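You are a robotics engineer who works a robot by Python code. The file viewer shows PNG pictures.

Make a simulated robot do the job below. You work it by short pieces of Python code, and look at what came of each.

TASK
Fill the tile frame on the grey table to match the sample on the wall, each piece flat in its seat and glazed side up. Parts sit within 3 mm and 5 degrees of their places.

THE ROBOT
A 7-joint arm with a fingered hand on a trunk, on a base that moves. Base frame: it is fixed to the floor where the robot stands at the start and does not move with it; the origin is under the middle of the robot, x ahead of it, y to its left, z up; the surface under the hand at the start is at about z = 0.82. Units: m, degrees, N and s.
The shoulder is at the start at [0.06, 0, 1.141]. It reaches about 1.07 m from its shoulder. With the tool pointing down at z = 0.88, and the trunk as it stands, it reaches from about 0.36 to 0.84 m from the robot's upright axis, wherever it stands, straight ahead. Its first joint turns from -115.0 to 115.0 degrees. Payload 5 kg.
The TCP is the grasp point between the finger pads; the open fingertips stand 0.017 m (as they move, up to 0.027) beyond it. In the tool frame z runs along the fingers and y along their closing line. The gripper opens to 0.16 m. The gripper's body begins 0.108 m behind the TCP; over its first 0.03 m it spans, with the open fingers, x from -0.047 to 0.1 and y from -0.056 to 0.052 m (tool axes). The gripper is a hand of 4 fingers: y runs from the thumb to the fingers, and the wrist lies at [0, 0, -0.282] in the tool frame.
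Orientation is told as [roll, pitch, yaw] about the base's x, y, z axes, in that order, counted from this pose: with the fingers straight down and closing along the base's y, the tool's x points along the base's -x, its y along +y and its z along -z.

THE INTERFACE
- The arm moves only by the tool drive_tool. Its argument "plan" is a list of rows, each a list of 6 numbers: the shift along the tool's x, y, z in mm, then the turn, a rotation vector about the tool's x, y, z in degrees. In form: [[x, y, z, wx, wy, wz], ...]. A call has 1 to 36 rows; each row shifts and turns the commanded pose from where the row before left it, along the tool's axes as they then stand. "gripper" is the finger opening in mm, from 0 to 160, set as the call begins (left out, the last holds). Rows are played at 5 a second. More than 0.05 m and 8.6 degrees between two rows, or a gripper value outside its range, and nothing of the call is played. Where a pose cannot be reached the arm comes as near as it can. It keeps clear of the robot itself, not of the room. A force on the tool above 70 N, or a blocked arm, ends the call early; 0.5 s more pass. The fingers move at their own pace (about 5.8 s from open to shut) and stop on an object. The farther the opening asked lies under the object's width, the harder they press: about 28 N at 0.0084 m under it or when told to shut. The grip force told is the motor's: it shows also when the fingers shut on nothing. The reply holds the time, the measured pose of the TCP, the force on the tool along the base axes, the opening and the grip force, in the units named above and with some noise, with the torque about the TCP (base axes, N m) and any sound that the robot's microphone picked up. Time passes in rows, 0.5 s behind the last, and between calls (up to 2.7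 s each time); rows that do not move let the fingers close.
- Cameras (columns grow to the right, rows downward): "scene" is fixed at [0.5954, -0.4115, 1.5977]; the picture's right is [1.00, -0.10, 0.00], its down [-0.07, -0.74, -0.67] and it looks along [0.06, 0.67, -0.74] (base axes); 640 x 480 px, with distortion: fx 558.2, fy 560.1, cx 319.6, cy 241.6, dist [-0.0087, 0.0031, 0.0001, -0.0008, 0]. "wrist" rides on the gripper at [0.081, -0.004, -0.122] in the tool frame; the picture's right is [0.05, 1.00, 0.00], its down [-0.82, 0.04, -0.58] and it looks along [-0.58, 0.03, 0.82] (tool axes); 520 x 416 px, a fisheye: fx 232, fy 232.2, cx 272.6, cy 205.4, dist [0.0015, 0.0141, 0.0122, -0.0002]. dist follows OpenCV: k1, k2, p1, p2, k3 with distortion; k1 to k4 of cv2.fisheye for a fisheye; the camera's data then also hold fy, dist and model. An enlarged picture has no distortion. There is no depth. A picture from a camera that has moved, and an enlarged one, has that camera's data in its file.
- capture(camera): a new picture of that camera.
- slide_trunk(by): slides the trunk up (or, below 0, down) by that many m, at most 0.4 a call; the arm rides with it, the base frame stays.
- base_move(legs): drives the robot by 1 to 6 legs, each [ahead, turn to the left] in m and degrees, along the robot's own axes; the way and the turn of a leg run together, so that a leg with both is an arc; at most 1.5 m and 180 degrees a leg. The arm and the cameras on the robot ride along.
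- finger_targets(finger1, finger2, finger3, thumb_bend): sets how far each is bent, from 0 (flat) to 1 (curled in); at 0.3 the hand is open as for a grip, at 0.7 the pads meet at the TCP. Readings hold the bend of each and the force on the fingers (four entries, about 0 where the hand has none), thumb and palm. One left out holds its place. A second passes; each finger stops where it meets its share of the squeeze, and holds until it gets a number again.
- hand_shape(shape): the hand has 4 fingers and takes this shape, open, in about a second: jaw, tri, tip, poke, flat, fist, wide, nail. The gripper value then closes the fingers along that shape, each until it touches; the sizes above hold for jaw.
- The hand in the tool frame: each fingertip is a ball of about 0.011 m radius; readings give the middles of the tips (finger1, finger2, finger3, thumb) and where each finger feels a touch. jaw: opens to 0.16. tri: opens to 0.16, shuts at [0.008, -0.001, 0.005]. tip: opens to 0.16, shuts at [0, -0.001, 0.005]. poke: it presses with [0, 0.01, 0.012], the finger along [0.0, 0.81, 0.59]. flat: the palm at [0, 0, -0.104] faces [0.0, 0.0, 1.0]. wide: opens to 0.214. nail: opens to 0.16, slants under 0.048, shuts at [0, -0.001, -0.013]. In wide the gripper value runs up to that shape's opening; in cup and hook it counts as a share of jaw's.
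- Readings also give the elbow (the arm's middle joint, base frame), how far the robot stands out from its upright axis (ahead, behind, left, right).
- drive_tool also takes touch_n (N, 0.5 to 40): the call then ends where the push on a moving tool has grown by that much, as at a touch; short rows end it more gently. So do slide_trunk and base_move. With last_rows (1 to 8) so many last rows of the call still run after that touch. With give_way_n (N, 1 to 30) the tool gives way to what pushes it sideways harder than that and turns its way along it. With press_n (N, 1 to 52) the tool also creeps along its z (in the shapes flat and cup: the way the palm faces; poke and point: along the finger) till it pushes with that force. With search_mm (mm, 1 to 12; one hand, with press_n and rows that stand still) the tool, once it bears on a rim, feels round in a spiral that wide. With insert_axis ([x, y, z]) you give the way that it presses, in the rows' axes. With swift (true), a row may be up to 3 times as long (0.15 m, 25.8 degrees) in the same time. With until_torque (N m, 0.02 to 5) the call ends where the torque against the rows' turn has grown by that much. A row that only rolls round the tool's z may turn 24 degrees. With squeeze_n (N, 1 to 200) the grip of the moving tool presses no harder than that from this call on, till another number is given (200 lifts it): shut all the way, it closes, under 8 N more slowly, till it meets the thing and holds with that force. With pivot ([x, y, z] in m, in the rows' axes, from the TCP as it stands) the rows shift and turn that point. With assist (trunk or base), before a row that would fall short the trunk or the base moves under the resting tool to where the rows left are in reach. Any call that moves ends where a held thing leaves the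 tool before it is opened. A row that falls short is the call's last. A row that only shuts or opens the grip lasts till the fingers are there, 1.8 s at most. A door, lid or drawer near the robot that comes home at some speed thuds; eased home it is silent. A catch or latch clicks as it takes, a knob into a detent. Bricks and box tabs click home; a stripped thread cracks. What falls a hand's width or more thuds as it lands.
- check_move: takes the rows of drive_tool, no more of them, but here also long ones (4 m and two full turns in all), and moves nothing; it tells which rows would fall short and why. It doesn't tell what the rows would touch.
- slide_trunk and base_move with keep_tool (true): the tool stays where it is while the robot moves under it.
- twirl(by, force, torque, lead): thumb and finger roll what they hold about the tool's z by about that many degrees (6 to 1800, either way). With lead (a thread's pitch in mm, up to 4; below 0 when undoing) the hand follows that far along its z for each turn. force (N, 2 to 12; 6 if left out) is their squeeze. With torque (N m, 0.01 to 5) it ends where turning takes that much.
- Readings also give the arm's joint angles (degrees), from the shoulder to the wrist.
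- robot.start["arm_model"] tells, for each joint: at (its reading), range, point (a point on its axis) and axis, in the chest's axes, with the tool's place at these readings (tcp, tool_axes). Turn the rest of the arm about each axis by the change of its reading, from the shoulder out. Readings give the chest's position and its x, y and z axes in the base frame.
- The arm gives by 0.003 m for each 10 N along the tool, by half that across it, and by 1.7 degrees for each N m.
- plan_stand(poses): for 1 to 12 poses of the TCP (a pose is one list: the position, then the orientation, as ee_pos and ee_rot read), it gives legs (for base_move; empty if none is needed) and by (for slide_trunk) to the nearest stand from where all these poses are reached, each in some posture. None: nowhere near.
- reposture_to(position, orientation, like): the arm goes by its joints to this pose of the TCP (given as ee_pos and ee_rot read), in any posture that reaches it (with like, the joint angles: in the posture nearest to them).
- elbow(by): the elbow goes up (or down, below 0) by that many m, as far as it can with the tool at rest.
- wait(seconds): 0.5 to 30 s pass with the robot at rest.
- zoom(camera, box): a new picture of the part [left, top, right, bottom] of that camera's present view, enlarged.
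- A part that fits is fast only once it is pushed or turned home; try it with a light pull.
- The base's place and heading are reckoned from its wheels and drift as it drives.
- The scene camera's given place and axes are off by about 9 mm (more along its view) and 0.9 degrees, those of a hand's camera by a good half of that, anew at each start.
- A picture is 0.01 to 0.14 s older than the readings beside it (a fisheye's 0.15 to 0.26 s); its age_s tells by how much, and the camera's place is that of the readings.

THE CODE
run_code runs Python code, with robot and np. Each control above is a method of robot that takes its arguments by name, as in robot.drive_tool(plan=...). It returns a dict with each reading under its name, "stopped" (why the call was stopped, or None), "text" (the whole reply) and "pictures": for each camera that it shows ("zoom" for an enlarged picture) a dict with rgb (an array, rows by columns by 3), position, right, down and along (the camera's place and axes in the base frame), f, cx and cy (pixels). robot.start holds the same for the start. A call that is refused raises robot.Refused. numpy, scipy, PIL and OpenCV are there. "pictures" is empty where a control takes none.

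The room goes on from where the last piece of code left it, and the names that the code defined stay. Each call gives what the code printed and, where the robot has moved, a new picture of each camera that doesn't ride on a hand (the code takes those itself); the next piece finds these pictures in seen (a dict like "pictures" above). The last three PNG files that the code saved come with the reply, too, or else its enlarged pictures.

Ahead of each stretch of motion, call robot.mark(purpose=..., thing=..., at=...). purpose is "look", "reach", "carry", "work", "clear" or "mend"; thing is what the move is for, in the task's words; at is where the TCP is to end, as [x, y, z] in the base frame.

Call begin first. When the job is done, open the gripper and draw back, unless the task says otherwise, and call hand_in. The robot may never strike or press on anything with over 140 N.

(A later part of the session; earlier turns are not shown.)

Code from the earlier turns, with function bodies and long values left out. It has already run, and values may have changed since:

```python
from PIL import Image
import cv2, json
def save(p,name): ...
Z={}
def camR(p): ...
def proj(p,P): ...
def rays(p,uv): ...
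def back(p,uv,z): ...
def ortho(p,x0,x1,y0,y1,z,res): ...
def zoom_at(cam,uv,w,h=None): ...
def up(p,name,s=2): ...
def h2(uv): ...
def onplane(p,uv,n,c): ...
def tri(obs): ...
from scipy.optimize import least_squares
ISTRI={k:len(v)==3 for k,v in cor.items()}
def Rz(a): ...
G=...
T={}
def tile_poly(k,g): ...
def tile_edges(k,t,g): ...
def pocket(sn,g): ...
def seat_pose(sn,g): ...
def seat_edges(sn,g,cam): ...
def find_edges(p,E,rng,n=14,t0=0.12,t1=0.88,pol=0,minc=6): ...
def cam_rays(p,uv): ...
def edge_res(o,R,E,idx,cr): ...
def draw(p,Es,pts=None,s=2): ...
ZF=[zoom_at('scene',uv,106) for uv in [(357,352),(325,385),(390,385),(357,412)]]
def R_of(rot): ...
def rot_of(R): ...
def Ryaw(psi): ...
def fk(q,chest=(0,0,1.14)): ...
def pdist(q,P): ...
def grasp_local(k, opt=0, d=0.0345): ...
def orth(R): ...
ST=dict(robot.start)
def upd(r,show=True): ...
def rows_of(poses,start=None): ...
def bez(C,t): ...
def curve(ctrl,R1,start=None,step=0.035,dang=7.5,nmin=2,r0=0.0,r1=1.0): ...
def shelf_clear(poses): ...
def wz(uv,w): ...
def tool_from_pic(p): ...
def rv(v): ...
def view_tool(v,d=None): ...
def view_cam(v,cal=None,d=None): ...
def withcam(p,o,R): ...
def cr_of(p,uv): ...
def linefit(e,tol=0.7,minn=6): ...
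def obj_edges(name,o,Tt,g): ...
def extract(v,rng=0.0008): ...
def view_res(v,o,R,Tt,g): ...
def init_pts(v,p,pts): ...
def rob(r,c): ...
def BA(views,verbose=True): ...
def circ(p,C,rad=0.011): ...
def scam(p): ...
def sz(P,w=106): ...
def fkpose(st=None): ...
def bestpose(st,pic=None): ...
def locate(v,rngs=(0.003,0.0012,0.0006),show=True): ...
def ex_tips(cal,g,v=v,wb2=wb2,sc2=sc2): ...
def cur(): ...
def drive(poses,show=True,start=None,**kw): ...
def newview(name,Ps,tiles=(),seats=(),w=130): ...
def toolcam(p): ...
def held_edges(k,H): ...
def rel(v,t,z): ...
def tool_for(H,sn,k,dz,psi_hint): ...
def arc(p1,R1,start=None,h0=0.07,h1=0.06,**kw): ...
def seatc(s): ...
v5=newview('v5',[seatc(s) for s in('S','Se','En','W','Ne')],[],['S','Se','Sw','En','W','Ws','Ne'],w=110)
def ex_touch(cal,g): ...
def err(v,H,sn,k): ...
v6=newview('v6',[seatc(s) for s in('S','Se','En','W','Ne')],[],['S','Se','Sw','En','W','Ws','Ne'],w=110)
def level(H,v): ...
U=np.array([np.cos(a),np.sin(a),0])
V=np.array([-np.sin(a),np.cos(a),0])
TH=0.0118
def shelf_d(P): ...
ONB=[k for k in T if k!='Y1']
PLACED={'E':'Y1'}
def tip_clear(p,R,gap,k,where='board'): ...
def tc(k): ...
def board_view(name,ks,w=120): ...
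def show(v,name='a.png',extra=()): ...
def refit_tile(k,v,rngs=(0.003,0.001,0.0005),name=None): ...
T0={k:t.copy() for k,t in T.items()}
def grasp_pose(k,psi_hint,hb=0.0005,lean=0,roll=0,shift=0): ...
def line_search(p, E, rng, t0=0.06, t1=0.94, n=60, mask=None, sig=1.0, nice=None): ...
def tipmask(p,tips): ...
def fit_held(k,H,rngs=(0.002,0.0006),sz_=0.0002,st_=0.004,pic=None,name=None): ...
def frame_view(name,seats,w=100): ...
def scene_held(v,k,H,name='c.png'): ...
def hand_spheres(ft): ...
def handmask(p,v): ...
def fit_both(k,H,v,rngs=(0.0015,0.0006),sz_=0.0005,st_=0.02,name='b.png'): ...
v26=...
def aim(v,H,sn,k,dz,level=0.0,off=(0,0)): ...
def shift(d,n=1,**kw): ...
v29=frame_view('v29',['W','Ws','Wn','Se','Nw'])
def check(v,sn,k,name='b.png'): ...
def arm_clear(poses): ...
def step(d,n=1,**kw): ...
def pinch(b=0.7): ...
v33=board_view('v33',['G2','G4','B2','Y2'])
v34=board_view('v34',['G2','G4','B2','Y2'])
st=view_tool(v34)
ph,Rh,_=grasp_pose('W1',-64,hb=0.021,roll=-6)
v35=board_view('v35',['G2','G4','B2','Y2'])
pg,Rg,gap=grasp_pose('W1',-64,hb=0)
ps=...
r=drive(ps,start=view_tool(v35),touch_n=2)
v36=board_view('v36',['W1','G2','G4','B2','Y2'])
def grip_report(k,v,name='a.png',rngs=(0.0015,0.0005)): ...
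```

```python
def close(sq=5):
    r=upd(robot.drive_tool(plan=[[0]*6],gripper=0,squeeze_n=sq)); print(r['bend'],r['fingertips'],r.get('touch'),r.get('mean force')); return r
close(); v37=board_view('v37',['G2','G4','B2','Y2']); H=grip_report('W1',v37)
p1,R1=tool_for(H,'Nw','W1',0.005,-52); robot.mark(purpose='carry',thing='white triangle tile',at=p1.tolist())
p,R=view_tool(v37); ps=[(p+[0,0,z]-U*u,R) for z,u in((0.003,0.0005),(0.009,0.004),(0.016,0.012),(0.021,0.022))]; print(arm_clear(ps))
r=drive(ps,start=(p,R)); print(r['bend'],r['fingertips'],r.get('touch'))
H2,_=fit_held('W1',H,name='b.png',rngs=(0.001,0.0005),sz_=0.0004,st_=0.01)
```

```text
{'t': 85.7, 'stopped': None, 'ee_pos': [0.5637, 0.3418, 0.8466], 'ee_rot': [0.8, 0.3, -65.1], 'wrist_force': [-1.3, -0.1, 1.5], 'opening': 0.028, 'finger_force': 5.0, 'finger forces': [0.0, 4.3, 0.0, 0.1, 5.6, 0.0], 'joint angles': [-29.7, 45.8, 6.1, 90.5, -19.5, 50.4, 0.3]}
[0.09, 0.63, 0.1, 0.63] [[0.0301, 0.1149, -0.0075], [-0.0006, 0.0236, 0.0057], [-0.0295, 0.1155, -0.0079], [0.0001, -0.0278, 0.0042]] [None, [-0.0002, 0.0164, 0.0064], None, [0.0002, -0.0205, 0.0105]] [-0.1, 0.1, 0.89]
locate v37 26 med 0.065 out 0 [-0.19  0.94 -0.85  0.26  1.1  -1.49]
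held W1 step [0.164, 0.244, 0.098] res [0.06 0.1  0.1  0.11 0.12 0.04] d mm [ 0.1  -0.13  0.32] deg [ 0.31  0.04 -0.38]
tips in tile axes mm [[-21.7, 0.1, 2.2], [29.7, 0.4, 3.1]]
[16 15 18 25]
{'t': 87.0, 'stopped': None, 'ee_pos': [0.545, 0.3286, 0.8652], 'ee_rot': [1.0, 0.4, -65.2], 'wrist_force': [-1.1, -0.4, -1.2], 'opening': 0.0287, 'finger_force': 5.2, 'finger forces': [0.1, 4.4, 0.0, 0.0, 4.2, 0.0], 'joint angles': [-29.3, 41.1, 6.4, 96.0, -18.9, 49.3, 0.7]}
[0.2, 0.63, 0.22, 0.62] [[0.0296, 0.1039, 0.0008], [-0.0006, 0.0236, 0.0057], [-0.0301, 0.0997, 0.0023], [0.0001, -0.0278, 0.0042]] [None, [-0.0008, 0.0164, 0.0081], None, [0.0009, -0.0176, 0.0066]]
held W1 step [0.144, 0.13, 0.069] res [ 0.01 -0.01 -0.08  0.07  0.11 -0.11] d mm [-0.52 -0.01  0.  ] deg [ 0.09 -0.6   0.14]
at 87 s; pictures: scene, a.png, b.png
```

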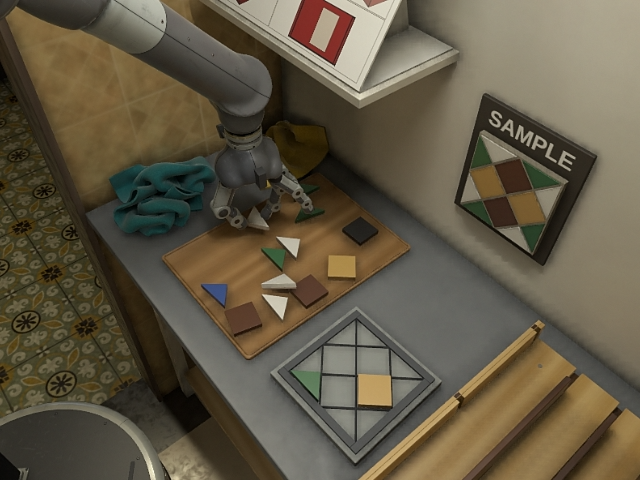

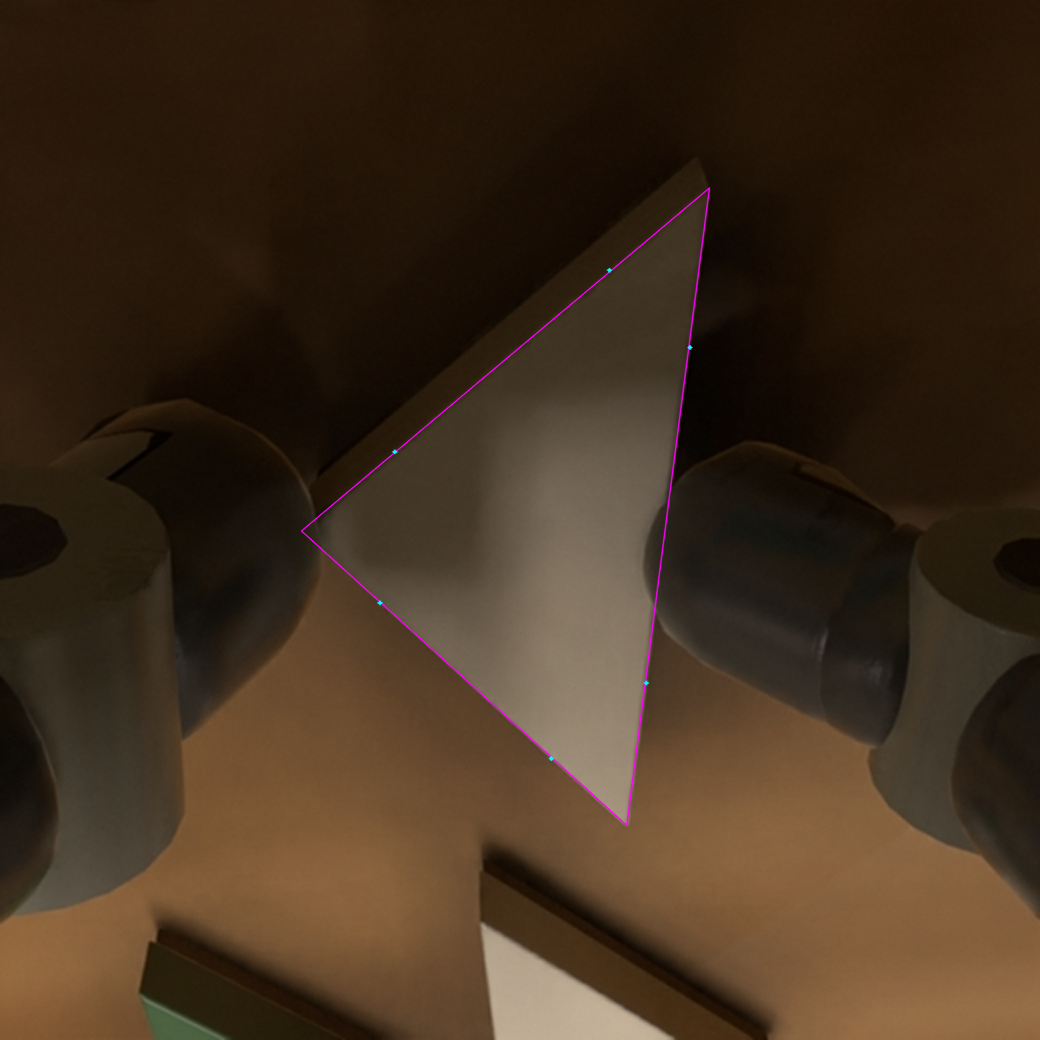

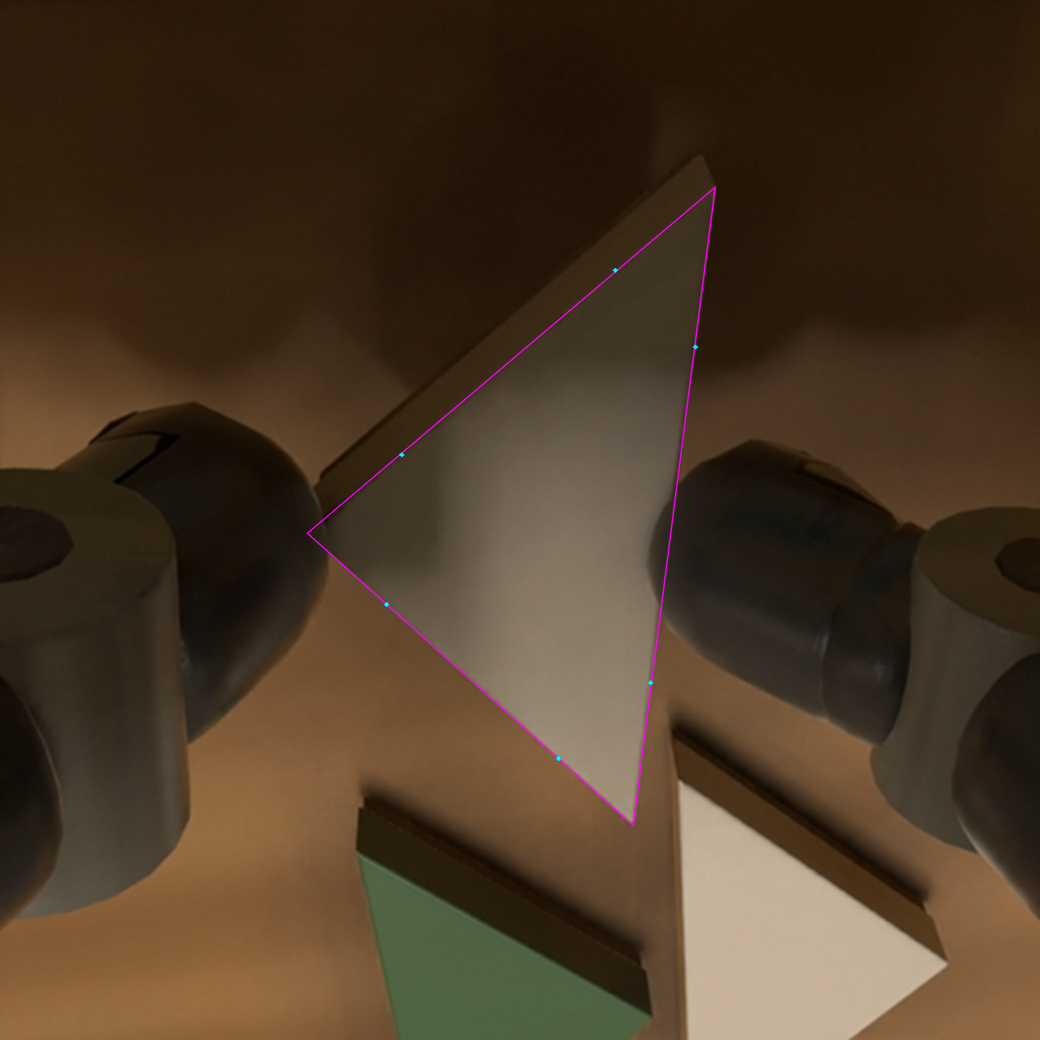

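```python
ONB.remove('W1')
def err(v,H,sn,k):
    p,R=view_tool(v); c=p+R@H[0]; Rt=R@H[1]; sp,rr=seat_pose(sn,G); b=c-Rt[:,2]*TH
    a=np.degrees(np.arctan2(Rt[1,0],Rt[0,0])-sp[2]); a=(a+180)%360-180 if ISTRI[k] else (a+45)%90-45
    P=((tile_poly(k,G)@Rt.T+b-[G['fx'],G['fy'],G['fz']])@Rz(G['fa'])); gaps=np.array([(P[:,:2]@n-d).min() for n,d,_ in pocket(sn,G)[1]])*1000
    print('tile vs seat: xy mm',np.round((b[:2]-sp[:2])*1000,2),'height',round((b[2]-G['fz'])*1000,2),'yaw',round(a,2),'tilt',np.round(np.degrees(Rt[:2,2]),2),'gaps',np.round(gaps,2),'corner z',np.round(P[:,2]*1000,1))
    return dict(xy=(b[:2]-sp[:2])*1000,h=(b[2]-G['fz'])*1000,yaw=a,gap=gaps.min())
p1,R1=tool_for(H2,'Nw','W1',0.009,-52); p0=cur()[0]
ps=curve([p0+[0,0,0.018]-U*0.02,p0+[0,0,0.018]-U*0.03-V*0.08,p1+[0,0,0.022]-U*0.02+V*0.05,p1+[0,0,0.018],p1],R1,step=0.028,r1=0.9); print(arm_clear(ps),[round(p[2],3) for p,_ in ps])
r=drive(ps); print(r['bend'],r.get('touch'))
if not r['stopped']:
    FS=['Wn','N','Ne','Ws','S']; v=frame_view('f',FS); show(v); H3=fit_both('W1',H2,v,rngs=(0.001,0.0005),sz_=0.0004,st_=0.01); e=err(v,H3,'Nw','W1')
```

```text
[ 32  37  40  42  44  45  45  45  44  46  54  66  79  91 101 106] [np.float64(0.871), np.float64(0.875), np.float64(0.878), np.float64(0.879), np.float64(0.881), np.float64(0.882), np.float64(0.882), np.float64(0.882), np.float64(0.882), np.float64(0.882), np.float64(0.881), np.float64(0.88), np.float64(0.878), np.float64(0.875), np.float64(0.871), np.float64(0.864)]
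{'t': 90.7, 'stopped': None, 'ee_pos': [0.7234, 0.0664, 0.8639], 'ee_rot': [1.2, 0.5, -52.1], 'wrist_force': [0.5, -0.4, -0.9], 'opening': 0.0287, 'finger_force': 5.3, 'finger forces': [0.0, 4.3, 0.1, 0.0, 4.0, 0.0], 'joint angles': [-0.1, 51.9, 8.4, 75.5, -23.5, 61.5, -45.1]}
[0.23, 0.63, 0.22, 0.62] [None, [0.0006, 0.0155, 0.0072], None, [0.0013, -0.0173, 0.0072]]
locate f 42 med 0.026 out 0 [ 0.53  0.38 -0.45  0.09  0.24 -0.35]
both W1 [0.175, 0.318, 0.095] [0.081, 0.405, 0.129] res [ 0.01  0.04  0.07  0.1   0.09 -0.06  0.13  0.2   0.05  0.1   0.14  0.15] d mm [ 0.03  0.01 -0.  ] deg [-0.42  0.59  0.18]
tile vs seat: xy mm [1.67 1.51] height 7.99 yaw 0.27 tilt [-0.05 -0.56] gaps [ 2.45 -1.6   2.11] corner z [7.9 7.8 8.3]
at 91 s; pictures: scene, a.png, b.png
```

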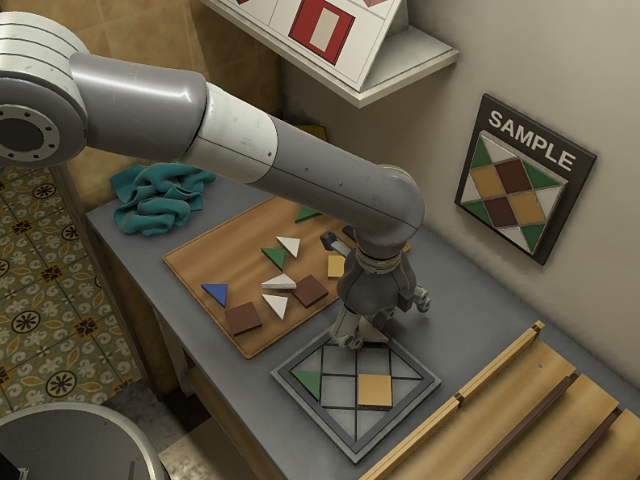

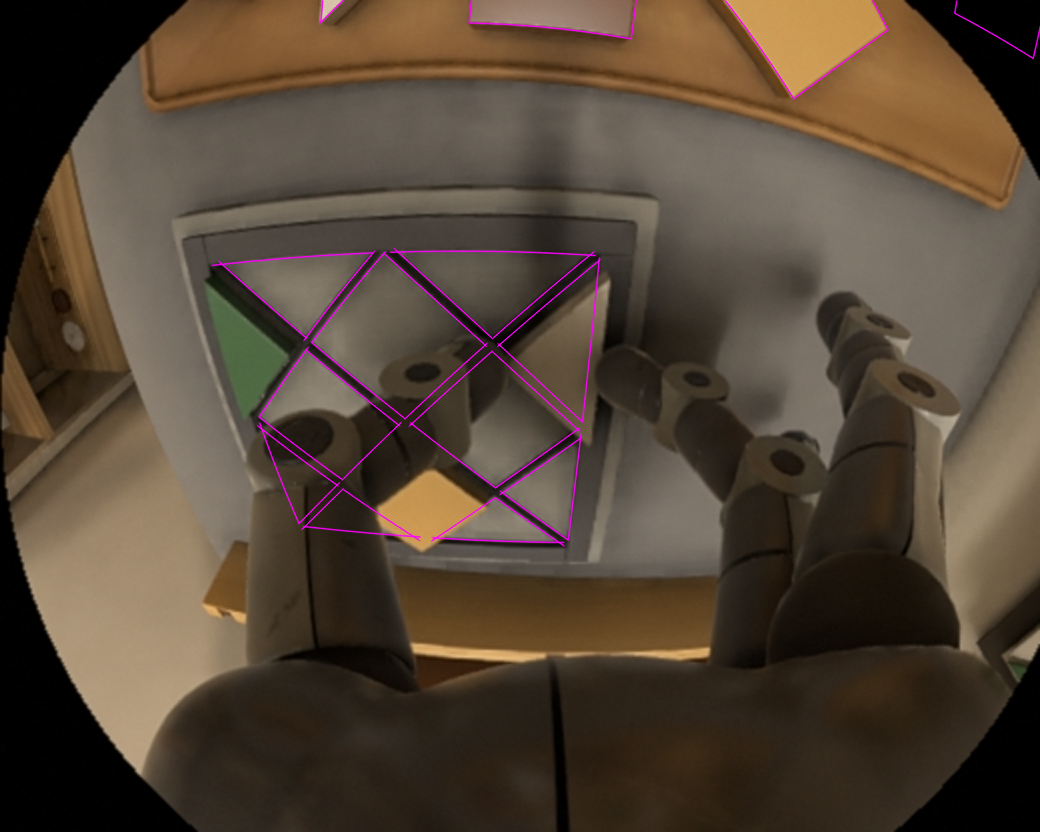

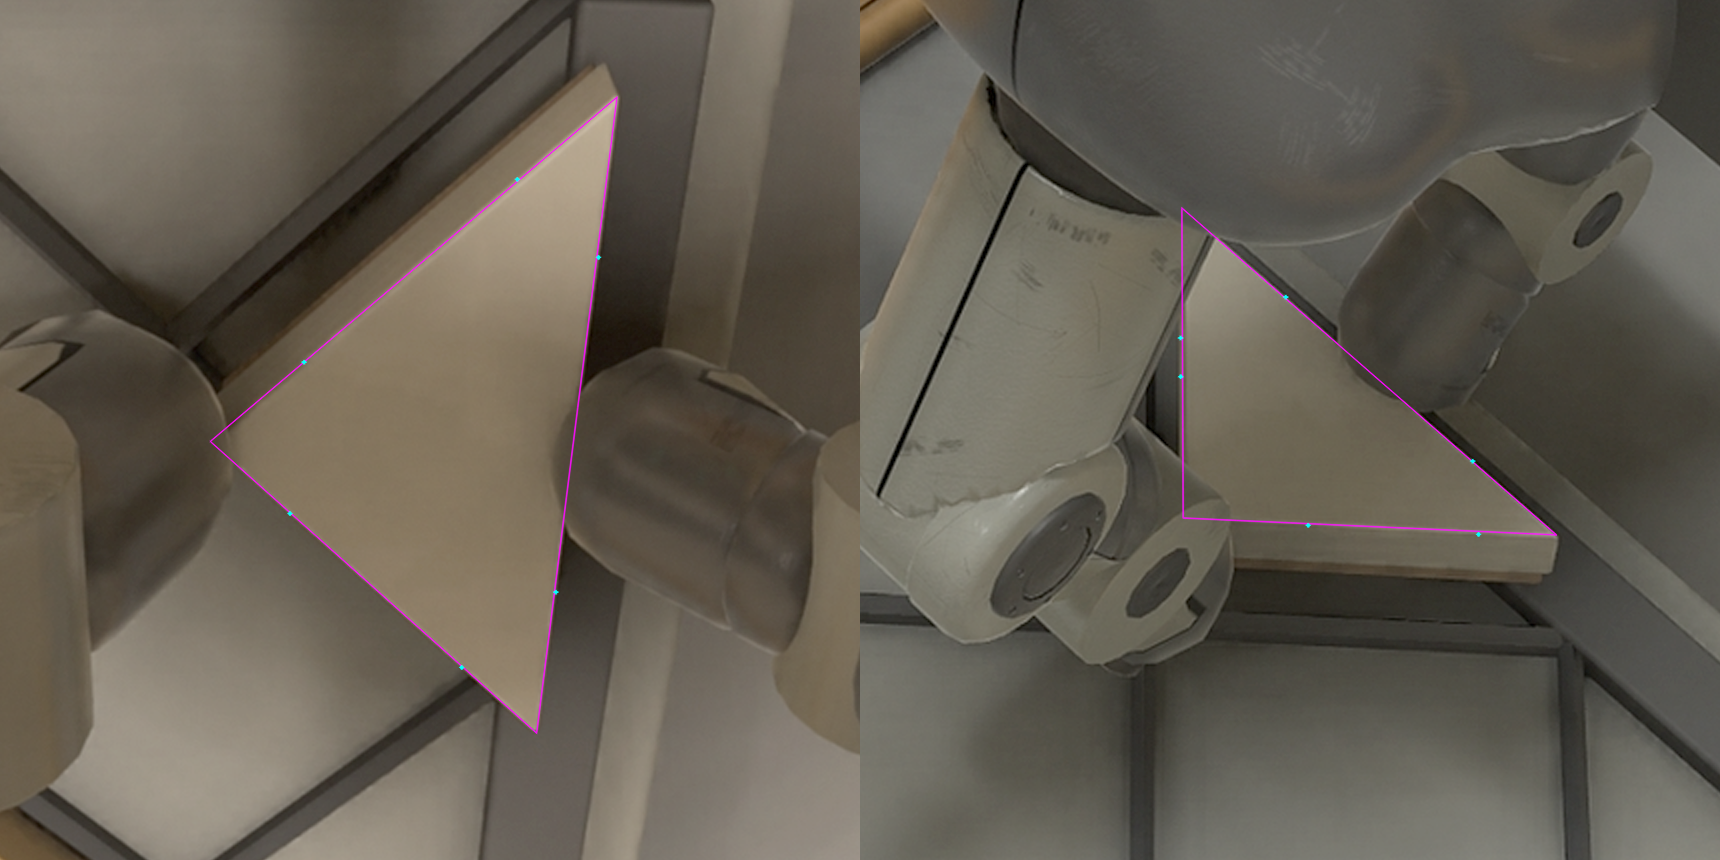

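```python
def settle(k,sn,H,e,h,FS,tries=3,tol=0.2,name='b.png'):
    for i in range(tries):
        R=cur()[1]; d=R.T@np.array([-e['xy'][0],-e['xy'][1],h-e['h']]); w_=R.T@[0,0,-e['yaw']] if abs(e['yaw'])>0.6 else np.zeros(3)
        dl=R.T@np.array([-e['xy'][0],-e['xy'][1],0]); dv=d-dl
        rows=[[*(dl*0.8+dv*0.4),*w_],[*(dl*0.2+dv*0.6),0,0,0]] if abs(h-e['h'])>1.5 else [[*d,*w_]]
        r=upd(robot.drive_tool(plan=[[float(x) for x in q] for q in rows])); print(r.get('touch'))
        v=frame_view('f',FS); H2=fit_both(k,H,v,rngs=(0.0007,0.0004),sz_=0.0002,st_=0.005,name=name); e=err(v,H2,sn,k)
        if e['gap']>tol or r['stopped'] or r['wrist_force'][2]>3: break
    return v,H2,e
def release(k,sn,FS,op,thing,name='c.png'):
    robot.mark(purpose='clear',thing=thing,at=(cur()[0]+[0,0,0.03]).tolist())
    r=upd(robot.drive_tool(plan=[[0]*6],gripper=op)); print(r['bend'],r['fingertips'],r.get('touch'))
    v=frame_view('f',FS); check(v,sn,k,name); return v
v,H4,e=settle('W1','Nw',H3,e,4.8,FS)
if e['gap']>0.2: v=release('W1','Nw',FS,38,'white triangle tile')
```

```text
{'t': 91.4, 'stopped': None, 'ee_pos': [0.723, 0.065, 0.8606], 'ee_rot': [1.2, 0.5, -52.1], 'wrist_force': [-0.1, -0.3, -0.4], 'opening': 0.0287, 'finger_force': 4.9, 'finger forces': [0.0, 4.4, 0.1, 0.1, 4.2, 0.0], 'joint angles': [0.1, 51.8, 8.4, 76.1, -23.3, 60.9, -44.9]}
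[None, [0.0007, 0.0165, 0.008], None, [0.0012, -0.017, 0.0068]]
locate f 40 med 0.021 out 1 [ 0.25  0.97  1.44 -1.43 -3.01  1.5 ]
both W1 [0.166, 0.3, 0.095] [0.078, 0.399, 0.128] res [-0.06 -0.01  0.26  0.23  0.02 -0.16  0.09  0.12 -0.07 -0.13  0.11  0.1 ] d mm [ 0.24  0.29 -0.58] deg [-0.32 -0.1  -0.07]
tile vs seat: xy mm [0.02 0.02] height 6.76 yaw 0.15 tilt [ 0.06 -0.7 ] gaps [0.79 0.69 0.73] corner z [6.6 6.5 7.2]
{'t': 92.7, 'stopped': None, 'ee_pos': [0.7228, 0.065, 0.8609], 'ee_rot': [1.2, 0.5, -52.1], 'wrist_force': [0.2, -1.5, 0.6], 'opening': 0.0367, 'finger_force': 0.1, 'finger forces': [0.0, 0.0, 0.1, 0.1, 0.0, 0.0], 'joint angles': [0.1, 51.8, 8.4, 76.1, -23.3, 60.9, -44.9]}
[0.04, 0.6, 0.04, 0.61] [[0.0298, 0.1222, -0.0128], [0.0011, 0.0304, 0.0064], [-0.0289, 0.1218, -0.0125], [-0.0006, -0.031, 0.0045]] None
locate f 42 med 0.025 out 0 [ 0.27  0.77  0.06 -0.59 -2.63  1.4 ]
both W1 [0.181, 0.417, 0.127] [0.123, 0.428, 0.479] res [ 0.03  0.04  0.16  0.16  0.05 -0.02  0.04  0.12  0.01  0.    0.25  0.25] d mm [ 1.07 -0.08 -0.12] deg [-0.35  0.8   0.19]
tile vs seat: xy mm [-0.81 -0.43] height -0.11 yaw 0.19 tilt [-0.41 -0.76] gaps [ 0.23  1.6  -0.05] corner z [-0.4 -0.1  0.3]
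at 93 s; pictures: scene, b.png, c.png
```

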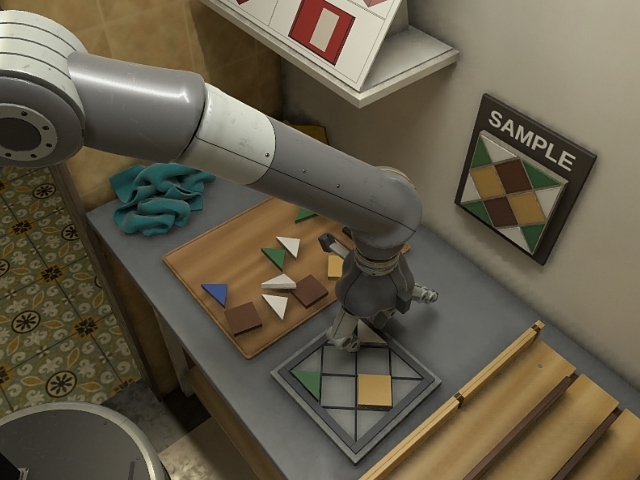

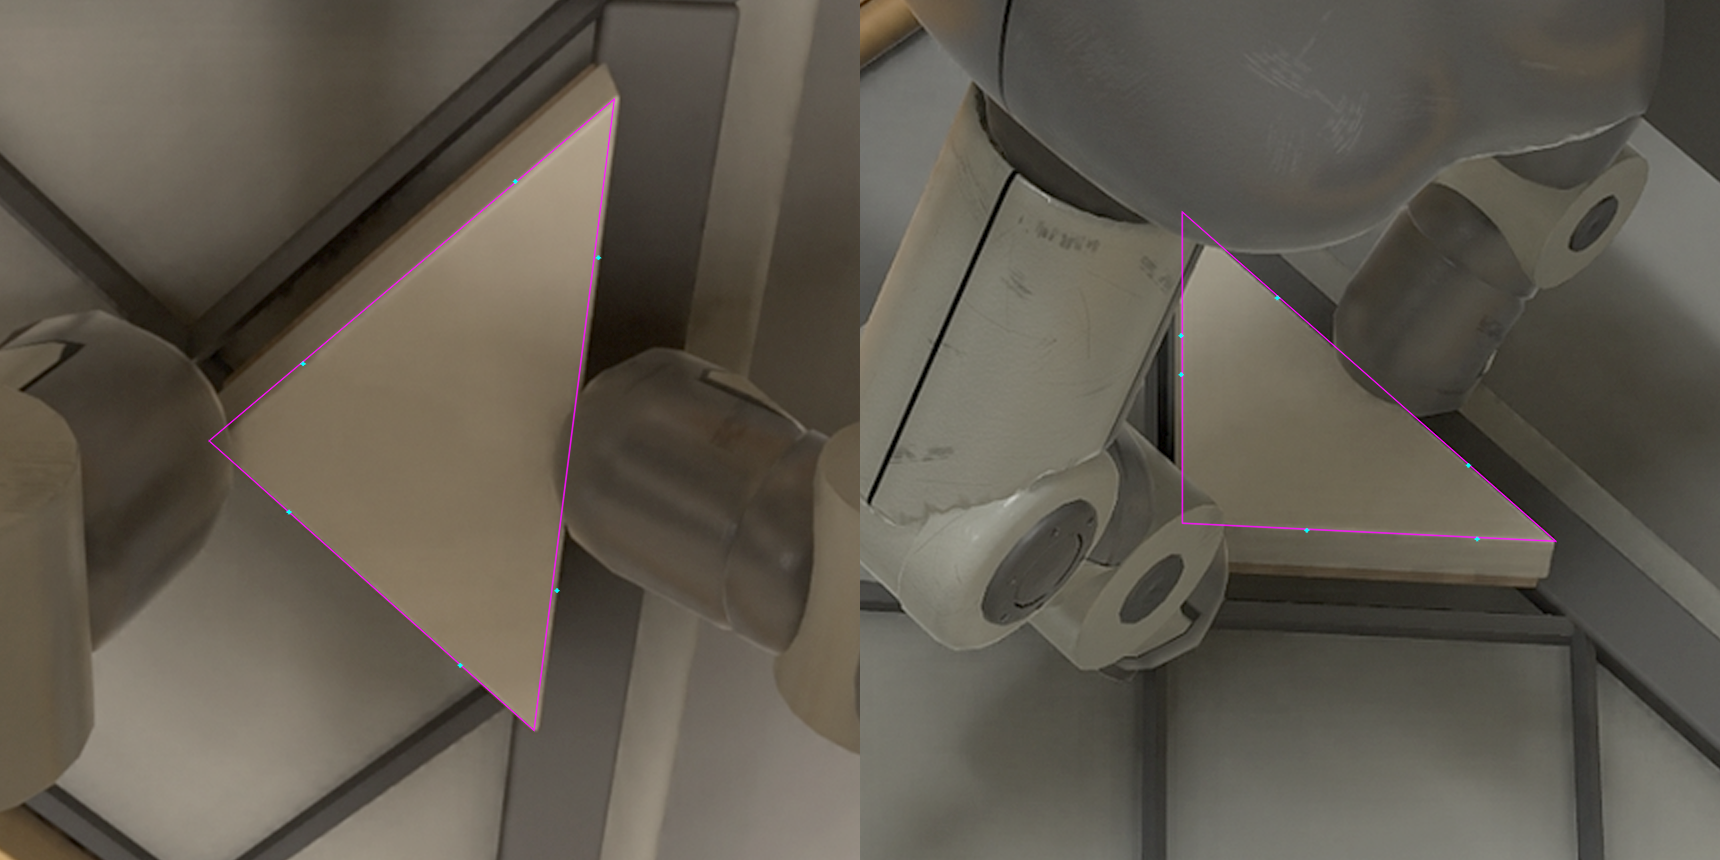

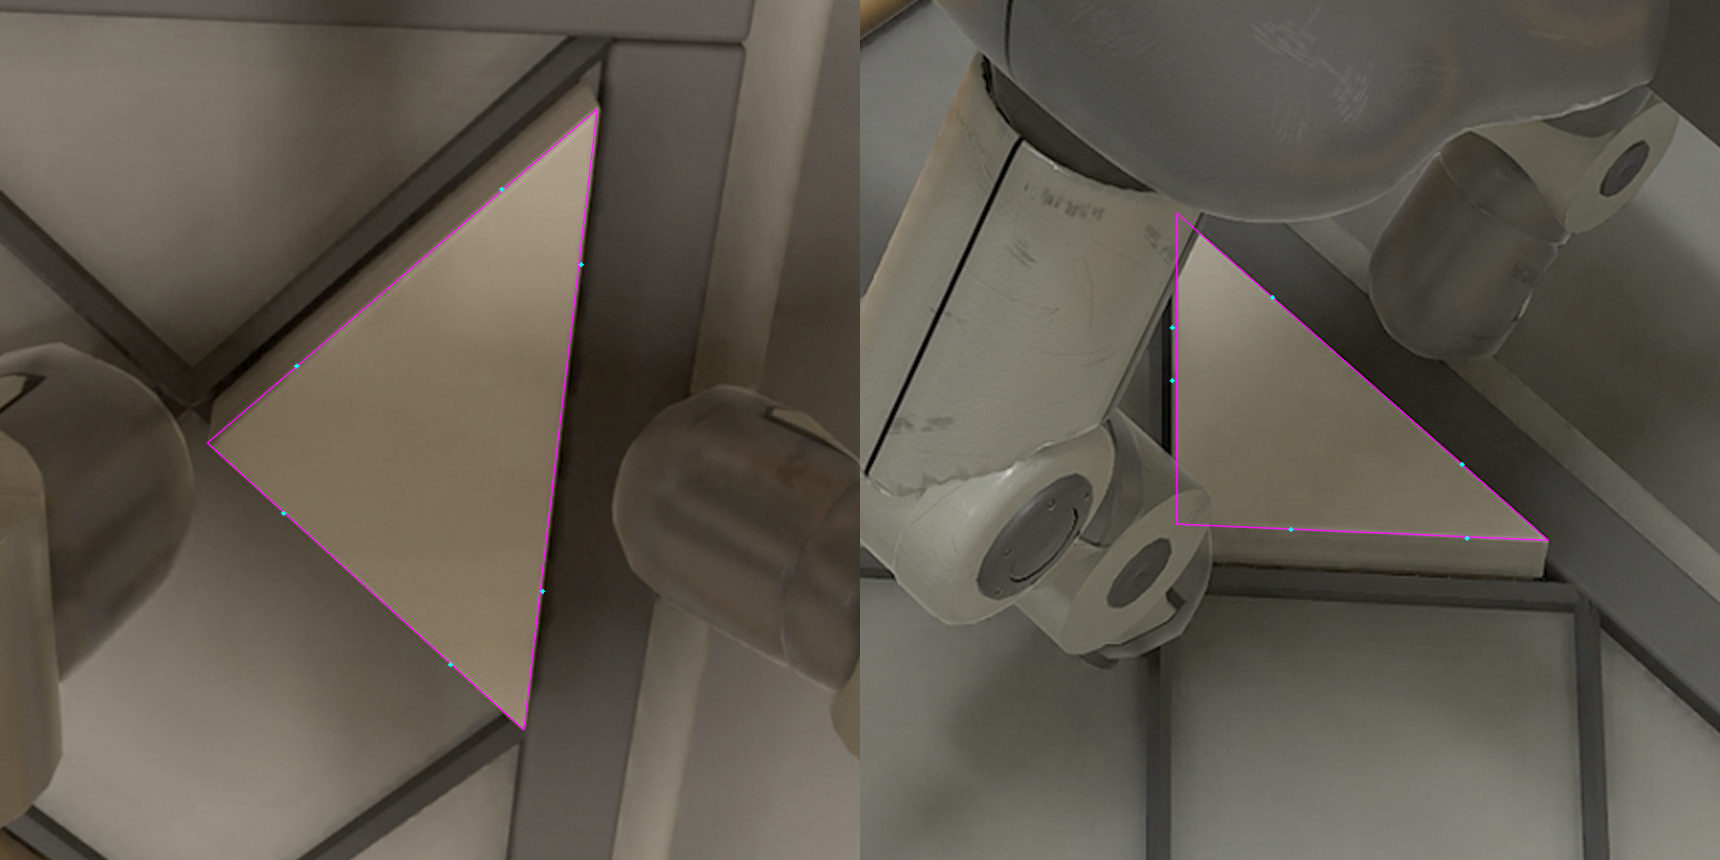

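```python
PLACED['Nw']='W1'; vlast=v
def scene_fit(k,t,z,rngs=(0.003,0.001,0.0005),free=False,pic=None):
    pc=pic or scam(sz([t[0],t[1],z])); x=np.array([t[0],t[1],t[2],z,0,0]) if len(t)==3 else np.array(t)
    mk=lambda x:(np.array([x[0],x[1],x[3]]),rv([x[4],x[5],0])@Rz(x[2]))
    for rng in rngs:
        e=linefit(find_edges(pc,held_edges(k,mk(x)),rng,minc=2,n=20))
        s=least_squares(lambda y:rob(edge_res(pc['position'],camR(pc),held_edges(k,mk(np.r_[y,x[3:]])),e[:,0].astype(int),cr_of(pc,e[:,1:])),0.3),x[:3],x_scale=[1e-3,1e-3,.02]); x[:3]=s.x
    print(k,x[:2],round(np.degrees(x[2]),1),np.round(s.fun,2)); return x[:3]
zz=scam(zoom_at('scene',(285,270),120)); up(zz,'a.png')
ST0=dict(ST)
for k in('G4','B2','W4','Y2','G3','G2','B1'):
    t=scene_fit(k,T[k],G['zt'],rngs=(0.001,0.0005)); print('   moved',np.round((t-T[k])*[1000,1000,57.3],2))
T['W2']=scene_fit('W2',T0['W2']+[-0.0105,-0.0065,0.02],G['zt'])
```

```text
G4 [0.5856 0.2548] 34.9 [-0.07 -0.08 -0.08 -0.1  -0.06 -0.06]
   moved [-0.29  0.26 -0.05]
B2 [0.6378 0.1708] 34.9 [-0.   -0.01 -0.02 -0.05  0.   -0.01 -0.03 -0.03]
   moved [ 0.04 -0.02  0.17]
W4 [0.5848 0.1458] 31.7 [0.01 0.01 0.01 0.01 0.   0.01]
   moved [ 0.02 -0.11 -0.06]
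Y2 [0.7012 0.2196] 83.5 [-0.04  0.06  0.01 -0.01  0.08 -0.06]
   moved [-0.03 -0.11  0.04]
G3 [0.6473 0.3646] 113.0 [ 0.07 -0.07 -0.1   0.1 ]
   moved [-0.11  0.01  0.59]
G2 [0.6431 0.4293] 121.8 []
   moved [0. 0. 0.]
B1 [0.5247 0.1207] 20.6 [ 0.16  0.16 -0.02 -0.03  0.16  0.16 -0.03 -0.02]
   moved [-0.12 -0.15  0.12]
W2 [0.6136 0.2797] 32.9 [0.03 0.03 0.03 0.05 0.04 0.01]
at 93 s; pictures: a.png
```

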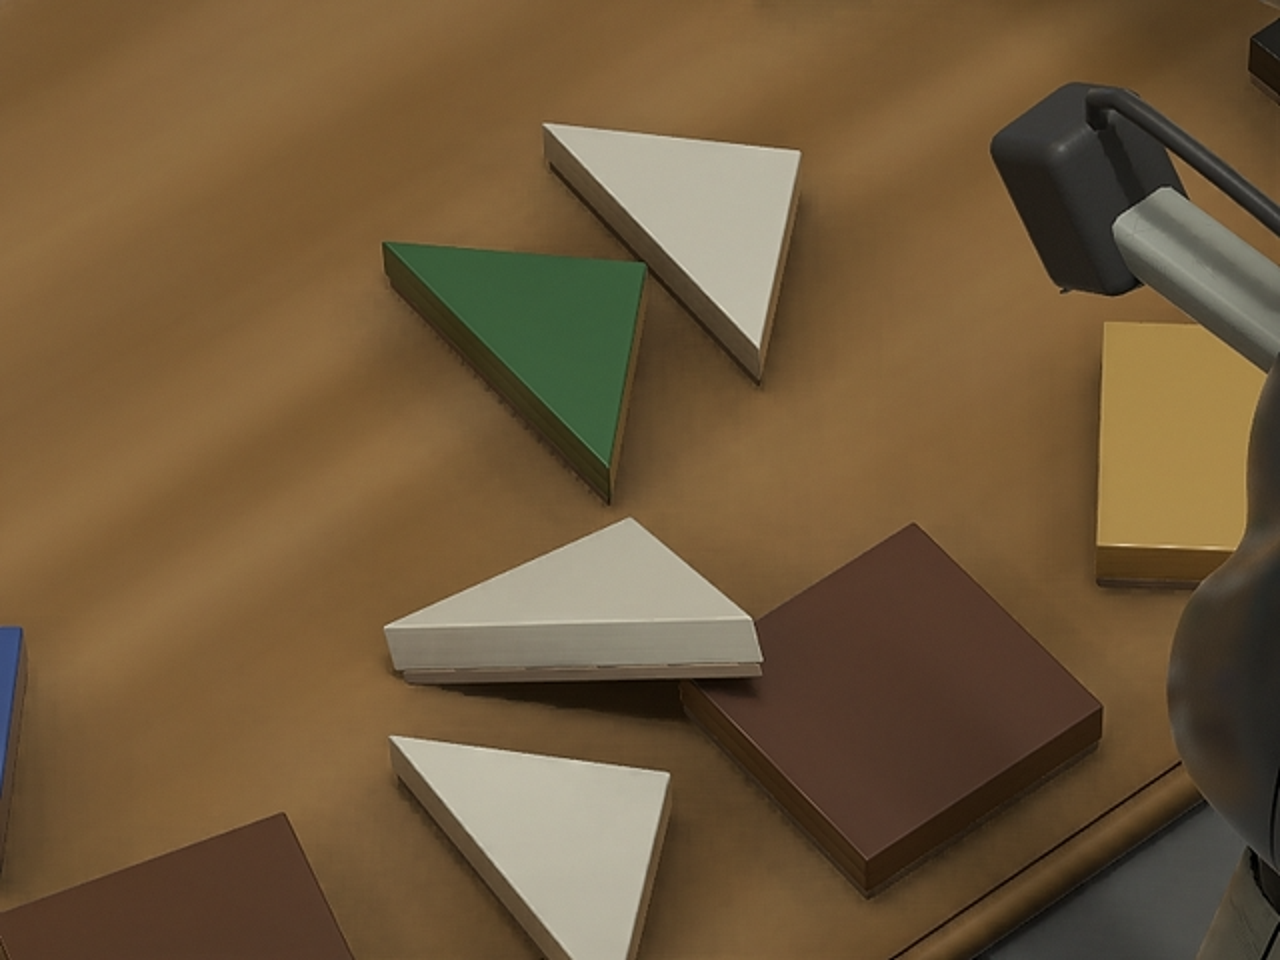

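```python
uv=h2([[630,517],[385,628],[752,618]]); uvb=h2([[394,670],[763,661]])
def mk6(x): return x[:3],rv([x[4],x[5],0])@Rz(x[3])
def f(x):
    H_=mk6(x); P=held_edges('W3',H_)[:,0]; B=P-H_[1][:,2]*TH; Bg=P-H_[1][:,2]*0.0098
    return np.r_[(proj(zz,P)-uv).ravel(),(proj(zz,Bg[1:])-uvb).ravel()*0.3,(B[:2,2]-0.8250)*3000]
s=least_squares(f,[0.59,0.195,0.842,1.2,0.2,-0.2]); HW3=mk6(s.x); PW3=held_edges('W3',HW3)[:,0]; print(s.fun,PW3,np.degrees(np.arccos(HW3[1][2,2])),np.degrees(s.x[3]))
def plan_img(extra=(),box=(0.44,0.78,0.08,0.47),name='a.png',polys=()):
    sc=2800; Wd=int((box[1]-box[0])*sc); Ht=int((box[3]-box[2])*sc); im=np.full((Ht,Wd,3),235,np.uint8)
    px=lambda P:np.round(np.c_[(np.atleast_2d(P)[:,0]-box[0])*sc,(box[3]-np.atleast_2d(P)[:,1])*sc]).astype(np.int32)
    for x in np.arange(np.ceil(box[0]*50)/50,box[1],0.02): a=px([[x,box[2]],[x,box[3]]]); cv2.line(im,a[0],a[1],(205,205,205)); cv2.putText(im,'%.2f'%x,(a[0][0]+2,Ht-4),0,0.4,(0,0,0))
    for y in np.arange(np.ceil(box[2]*50)/50,box[3],0.02): a=px([[box[0],y],[box[1],y]]); cv2.line(im,a[0],a[1],(205,205,205)); cv2.putText(im,'%.2f'%y,(2,a[0][1]-2),0,0.4,(0,0,0))
    bd=back(scam(Z['board']),[[33,220],[398,24],[613,197],[233,456]],0.826); cv2.polylines(im,[px(bd)],True,(160,100,40),2)
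    for k in ONB:
        P=PW3 if (k=='W3' and LEANING) else tile_edges(k,T[k],G)[:,0]; cv2.polylines(im,[px(P)],True,(0,0,0),2); cv2.putText(im,k,px(P.mean(0))[0],0,0.5,(0,0,200)); cv2.circle(im,px(P.mean(0))[0],3,(0,0,200),-1)
    for P in polys: cv2.polylines(im,[px(P)],True,(0,150,0),1)
    for c,r_ in extra: cv2.circle(im,px(c)[0],int(r_*sc),(220,0,0),1)
    Image.fromarray(im).save(name)
LEANING=True; plan_img(polys=[PW3-HW3[1][:,2]*TH])
# outer rim as a reference
G['Lo']=0.0868; G['Lb']=0.0935
def rim_edges(g,cam):
    R=Rz(g['fa']); o=np.array([g['fx'],g['fy'],g['fz']]); c=(cam-o)@R; E=[]; L=g['Lo']
    for i in range(4):
        Q=Rz(i*np.pi/2); z=0 if (Q[:,0]@c)>L else g['hr']
        for a,b in((-L,-L/2),(-L/2,0),(0,L/2),(L/2,L)): E.append([Q@[L,b,z],Q@[L,a,z]])
    return np.array(E)@R.T+o
TP={}
def obj_edges(name,o,Tt,g):
    if name=='s:rim': return rim_edges(g,o)
    if name.startswith('s:'): return seat_edges(name[2:],g,o)
    if name.startswith('p:'): return tile_edges(PLACED[name[2:]],TP[name[2:]],{**g,'zt':g['fz']+TH})
    return tile_edges(name,Tt[name],g)
tests=[dict(name='scene',pics=ZF,tiles=[],seats=['rim'],d=np.zeros(6))]+[{**x,'seats':['rim'],'tiles':[]} for x in(v5,v6,v26,v29)]
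for x in tests: extract(x,0.001)
s=least_squares(lambda y:np.concatenate([rob(view_res(x,*view_cam(x),T,{**G,'Lo':y[0],'hr':y[1]}),0.15) for x in tests]),[G['Lo'],G['hr']],x_scale=1e-3); print(s.x,len(s.fun),np.median(np.abs(s.fun)))
G['Lo']=s.x[0]
for x in tests: print(np.round(view_res(x,*view_cam(x),T,G),2))
```

```text
[ 0.4342 -0.1828 -0.9116 -0.2066  0.1839 -0.3304  0.5768  1.1378  0.4093  1.1279  0.0232 -0.0832] [[0.5968 0.2102 0.8357]
 [0.5553 0.1895 0.8357]
 [0.6156 0.1725 0.8551]] 24.621480092601466 71.47906505499145
[0.0863 0.0044] 138 0.04827832787411846
[0.24 0.25 0.21 0.23 0.2  0.2  0.17 0.16 0.2  0.18 0.23 0.21 0.2  0.21 0.24 0.22 0.12 0.13 0.11 0.12 0.1  0.11 0.25 0.27 0.25 0.25 0.05 0.05 0.08 0.07 0.12
 0.13 0.12 0.13 0.13 0.12 0.02 0.02 0.04 0.03 0.07 0.04]
[0.05 0.06 0.04 0.04 0.3  0.29 0.45 0.43 0.32 0.33 0.33 0.34 0.51 0.48 0.51 0.5  0.37 0.38]
[0.03 0.04 0.04 0.03 0.26 0.25 0.44 0.43 0.34 0.34 0.35 0.36 0.58 0.58 0.56 0.56 0.41 0.42]
[ 0.01  0.01  0.02  0.01  0.49  0.49  0.48  0.48 -0.01 -0.02 -0.   -0.02 -0.13 -0.13 -0.14 -0.15  0.35  0.35  0.35  0.35  0.4   0.36  0.39  0.38  0.38  0.38
  0.   -0.01  0.   -0.01]
[-0.02 -0.02 -0.01 -0.02  0.39  0.39  0.39  0.38 -0.04 -0.04 -0.03 -0.03 -0.17 -0.17 -0.18 -0.2   0.32  0.31  0.35  0.34  0.44  0.41  0.42  0.41  0.41  0.4
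 -0.05 -0.06 -0.05 -0.06]
at 93 s; pictures: a.png
```

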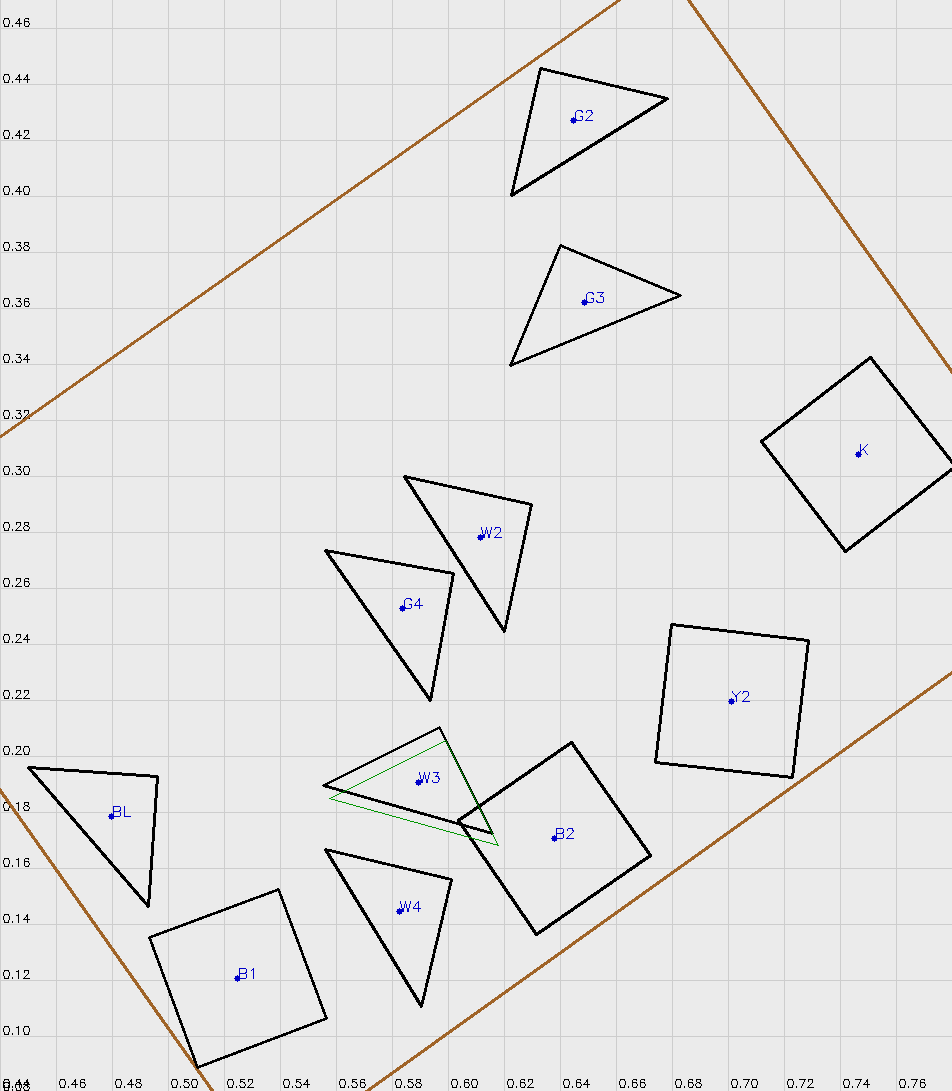

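```python
G['ho']=0.0044
def rim_edges(g,cam):
    R=Rz(g['fa']); o=np.array([g['fx'],g['fy'],g['fz']]); c=(cam-o)@R; E=[]; L=g['Lo']
    for i in range(4):
        Q=Rz(i*np.pi/2); z=0 if (Q[:,0]@c)>L else g['ho']
        for a,b in((-L,-L/2),(-L/2,0),(0,L/2),(L/2,L)): E.append([Q@[L,b,z],Q@[L,a,z]])
    return np.array(E)@R.T+o
def closest(q,P):
    A=P; B=np.roll(P,-1,0); t=np.clip(((q-A)*(B-A)).sum(1)/((B-A)**2).sum(1),0,1); C=A+t[:,None]*(B-A); d=np.linalg.norm(C-q,axis=1); i=d.argmin(); return C[i],d[i]
def simpush(k,t,path,mu=0.5,c=0.0135,rad=0.0092):
    L=tile_poly(k,G)[:,:2]; cm=L.mean(0); L=L-cm; x=t[:2]+Rz(t[2])[:2,:2]@cm; th=t[2]
    for a,b in zip(path[:-1],path[1:]):
        n_=int(np.linalg.norm(b-a)/0.0005)+1; dv=(b-a)/n_
        for i in range(n_):
            q=a+dv*(i+1); C,d=closest(q,L@Rz(th)[:2,:2].T+x)
            if d>=rad: continue
            nn=(C-q)/d; tt=np.array([-nn[1],nn[0]]); r_=C-x; rp=np.array([-r_[1],r_[0]]); M=np.eye(2)+np.outer(rp,rp)/c**2
            f=np.linalg.solve(M,nn*(rad-d)+tt*(dv@tt))
            if abs(f@tt)>mu*(f@nn): g=nn+mu*np.sign(f@tt)*tt; f=g*(rad-d)/(nn@M@g)
            x=x+f; th+=rp@f/c**2
    return np.array([*(x-Rz(th)[:2,:2]@cm),th])
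def polyof(j): return PW3[:,:2] if (j=='W3' and LEANING) else tile_edges(j,T[j],G)[:,0,:2]
def room(k,t):
    e=np.array([np.cos(t[2]),np.sin(t[2])]); c=t[:2]+e*0.0028
    return min(min(pdist(c+e*0.030,polyof(j))-0.014,pdist(c-e*0.032,polyof(j))-0.016) for j in ONB if j!=k)
res=[]
for y0 in(0.232,0.235,0.238):
    a=np.array([0.5935+(y0-0.22)*0.178+0.0128,y0])
    for az in range(120,181,10):
        for L_ in(0.03,0.04,0.05,0.06):
            b=a+L_*np.array([np.cos(np.radians(az)),np.sin(np.radians(az))])
            cl=min(pdist(a+(b-a)*s_,polyof('W2')) for s_ in np.linspace(0,1,12))
            ts=[simpush('G4',T['G4'],[a,b],mu) for mu in(0.3,0.45,0.7)]
            res.append((round(min(room('G4',t) for t in ts)*1000,1),round(cl*1000,1),y0,az,L_,[int(np.degrees(t[2])) for t in ts]))
for x in sorted([r_ for r_ in res if r_[1]>11],reverse=True)[:14]: print(x)
```

```text
(np.float64(11.6), np.float64(12.5), 0.238, 170, 0.06, [-38, -41, -44])
(np.float64(11.1), np.float64(17.2), 0.232, 160, 0.06, [-46, -49, -51])
(np.float64(10.8), np.float64(14.7), 0.235, 160, 0.06, [-40, -44, -48])
(np.float64(10.2), np.float64(14.7), 0.235, 170, 0.06, [-41, -43, -46])
(np.float64(9.8), np.float64(12.5), 0.238, 160, 0.06, [-28, -33, -36])
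(np.float64(8.7), np.float64(17.2), 0.232, 170, 0.06, [-42, -43, -45])
(np.float64(8.6), np.float64(12.5), 0.238, 140, 0.06, [56, 48, 43])
(np.float64(7.8), np.float64(12.5), 0.238, 180, 0.06, [-34, -36, -38])
(np.float64(6.7), np.float64(12.5), 0.238, 170, 0.05, [-29, -32, -35])
(np.float64(6.3), np.float64(14.7), 0.235, 170, 0.05, [-34, -36, -39])
(np.float64(6.2), np.float64(17.2), 0.232, 150, 0.06, [-34, -39, -43])
(np.float64(6.2), np.float64(14.7), 0.235, 130, 0.06, [64, 63, 56])
(np.float64(5.7), np.float64(17.2), 0.232, 160, 0.05, [-36, -38, -40])
(np.float64(5.6), np.float64(14.7), 0.235, 180, 0.06, [-35, -36, -38])
at 93 s; pictures: none, as the robot has not moved
```

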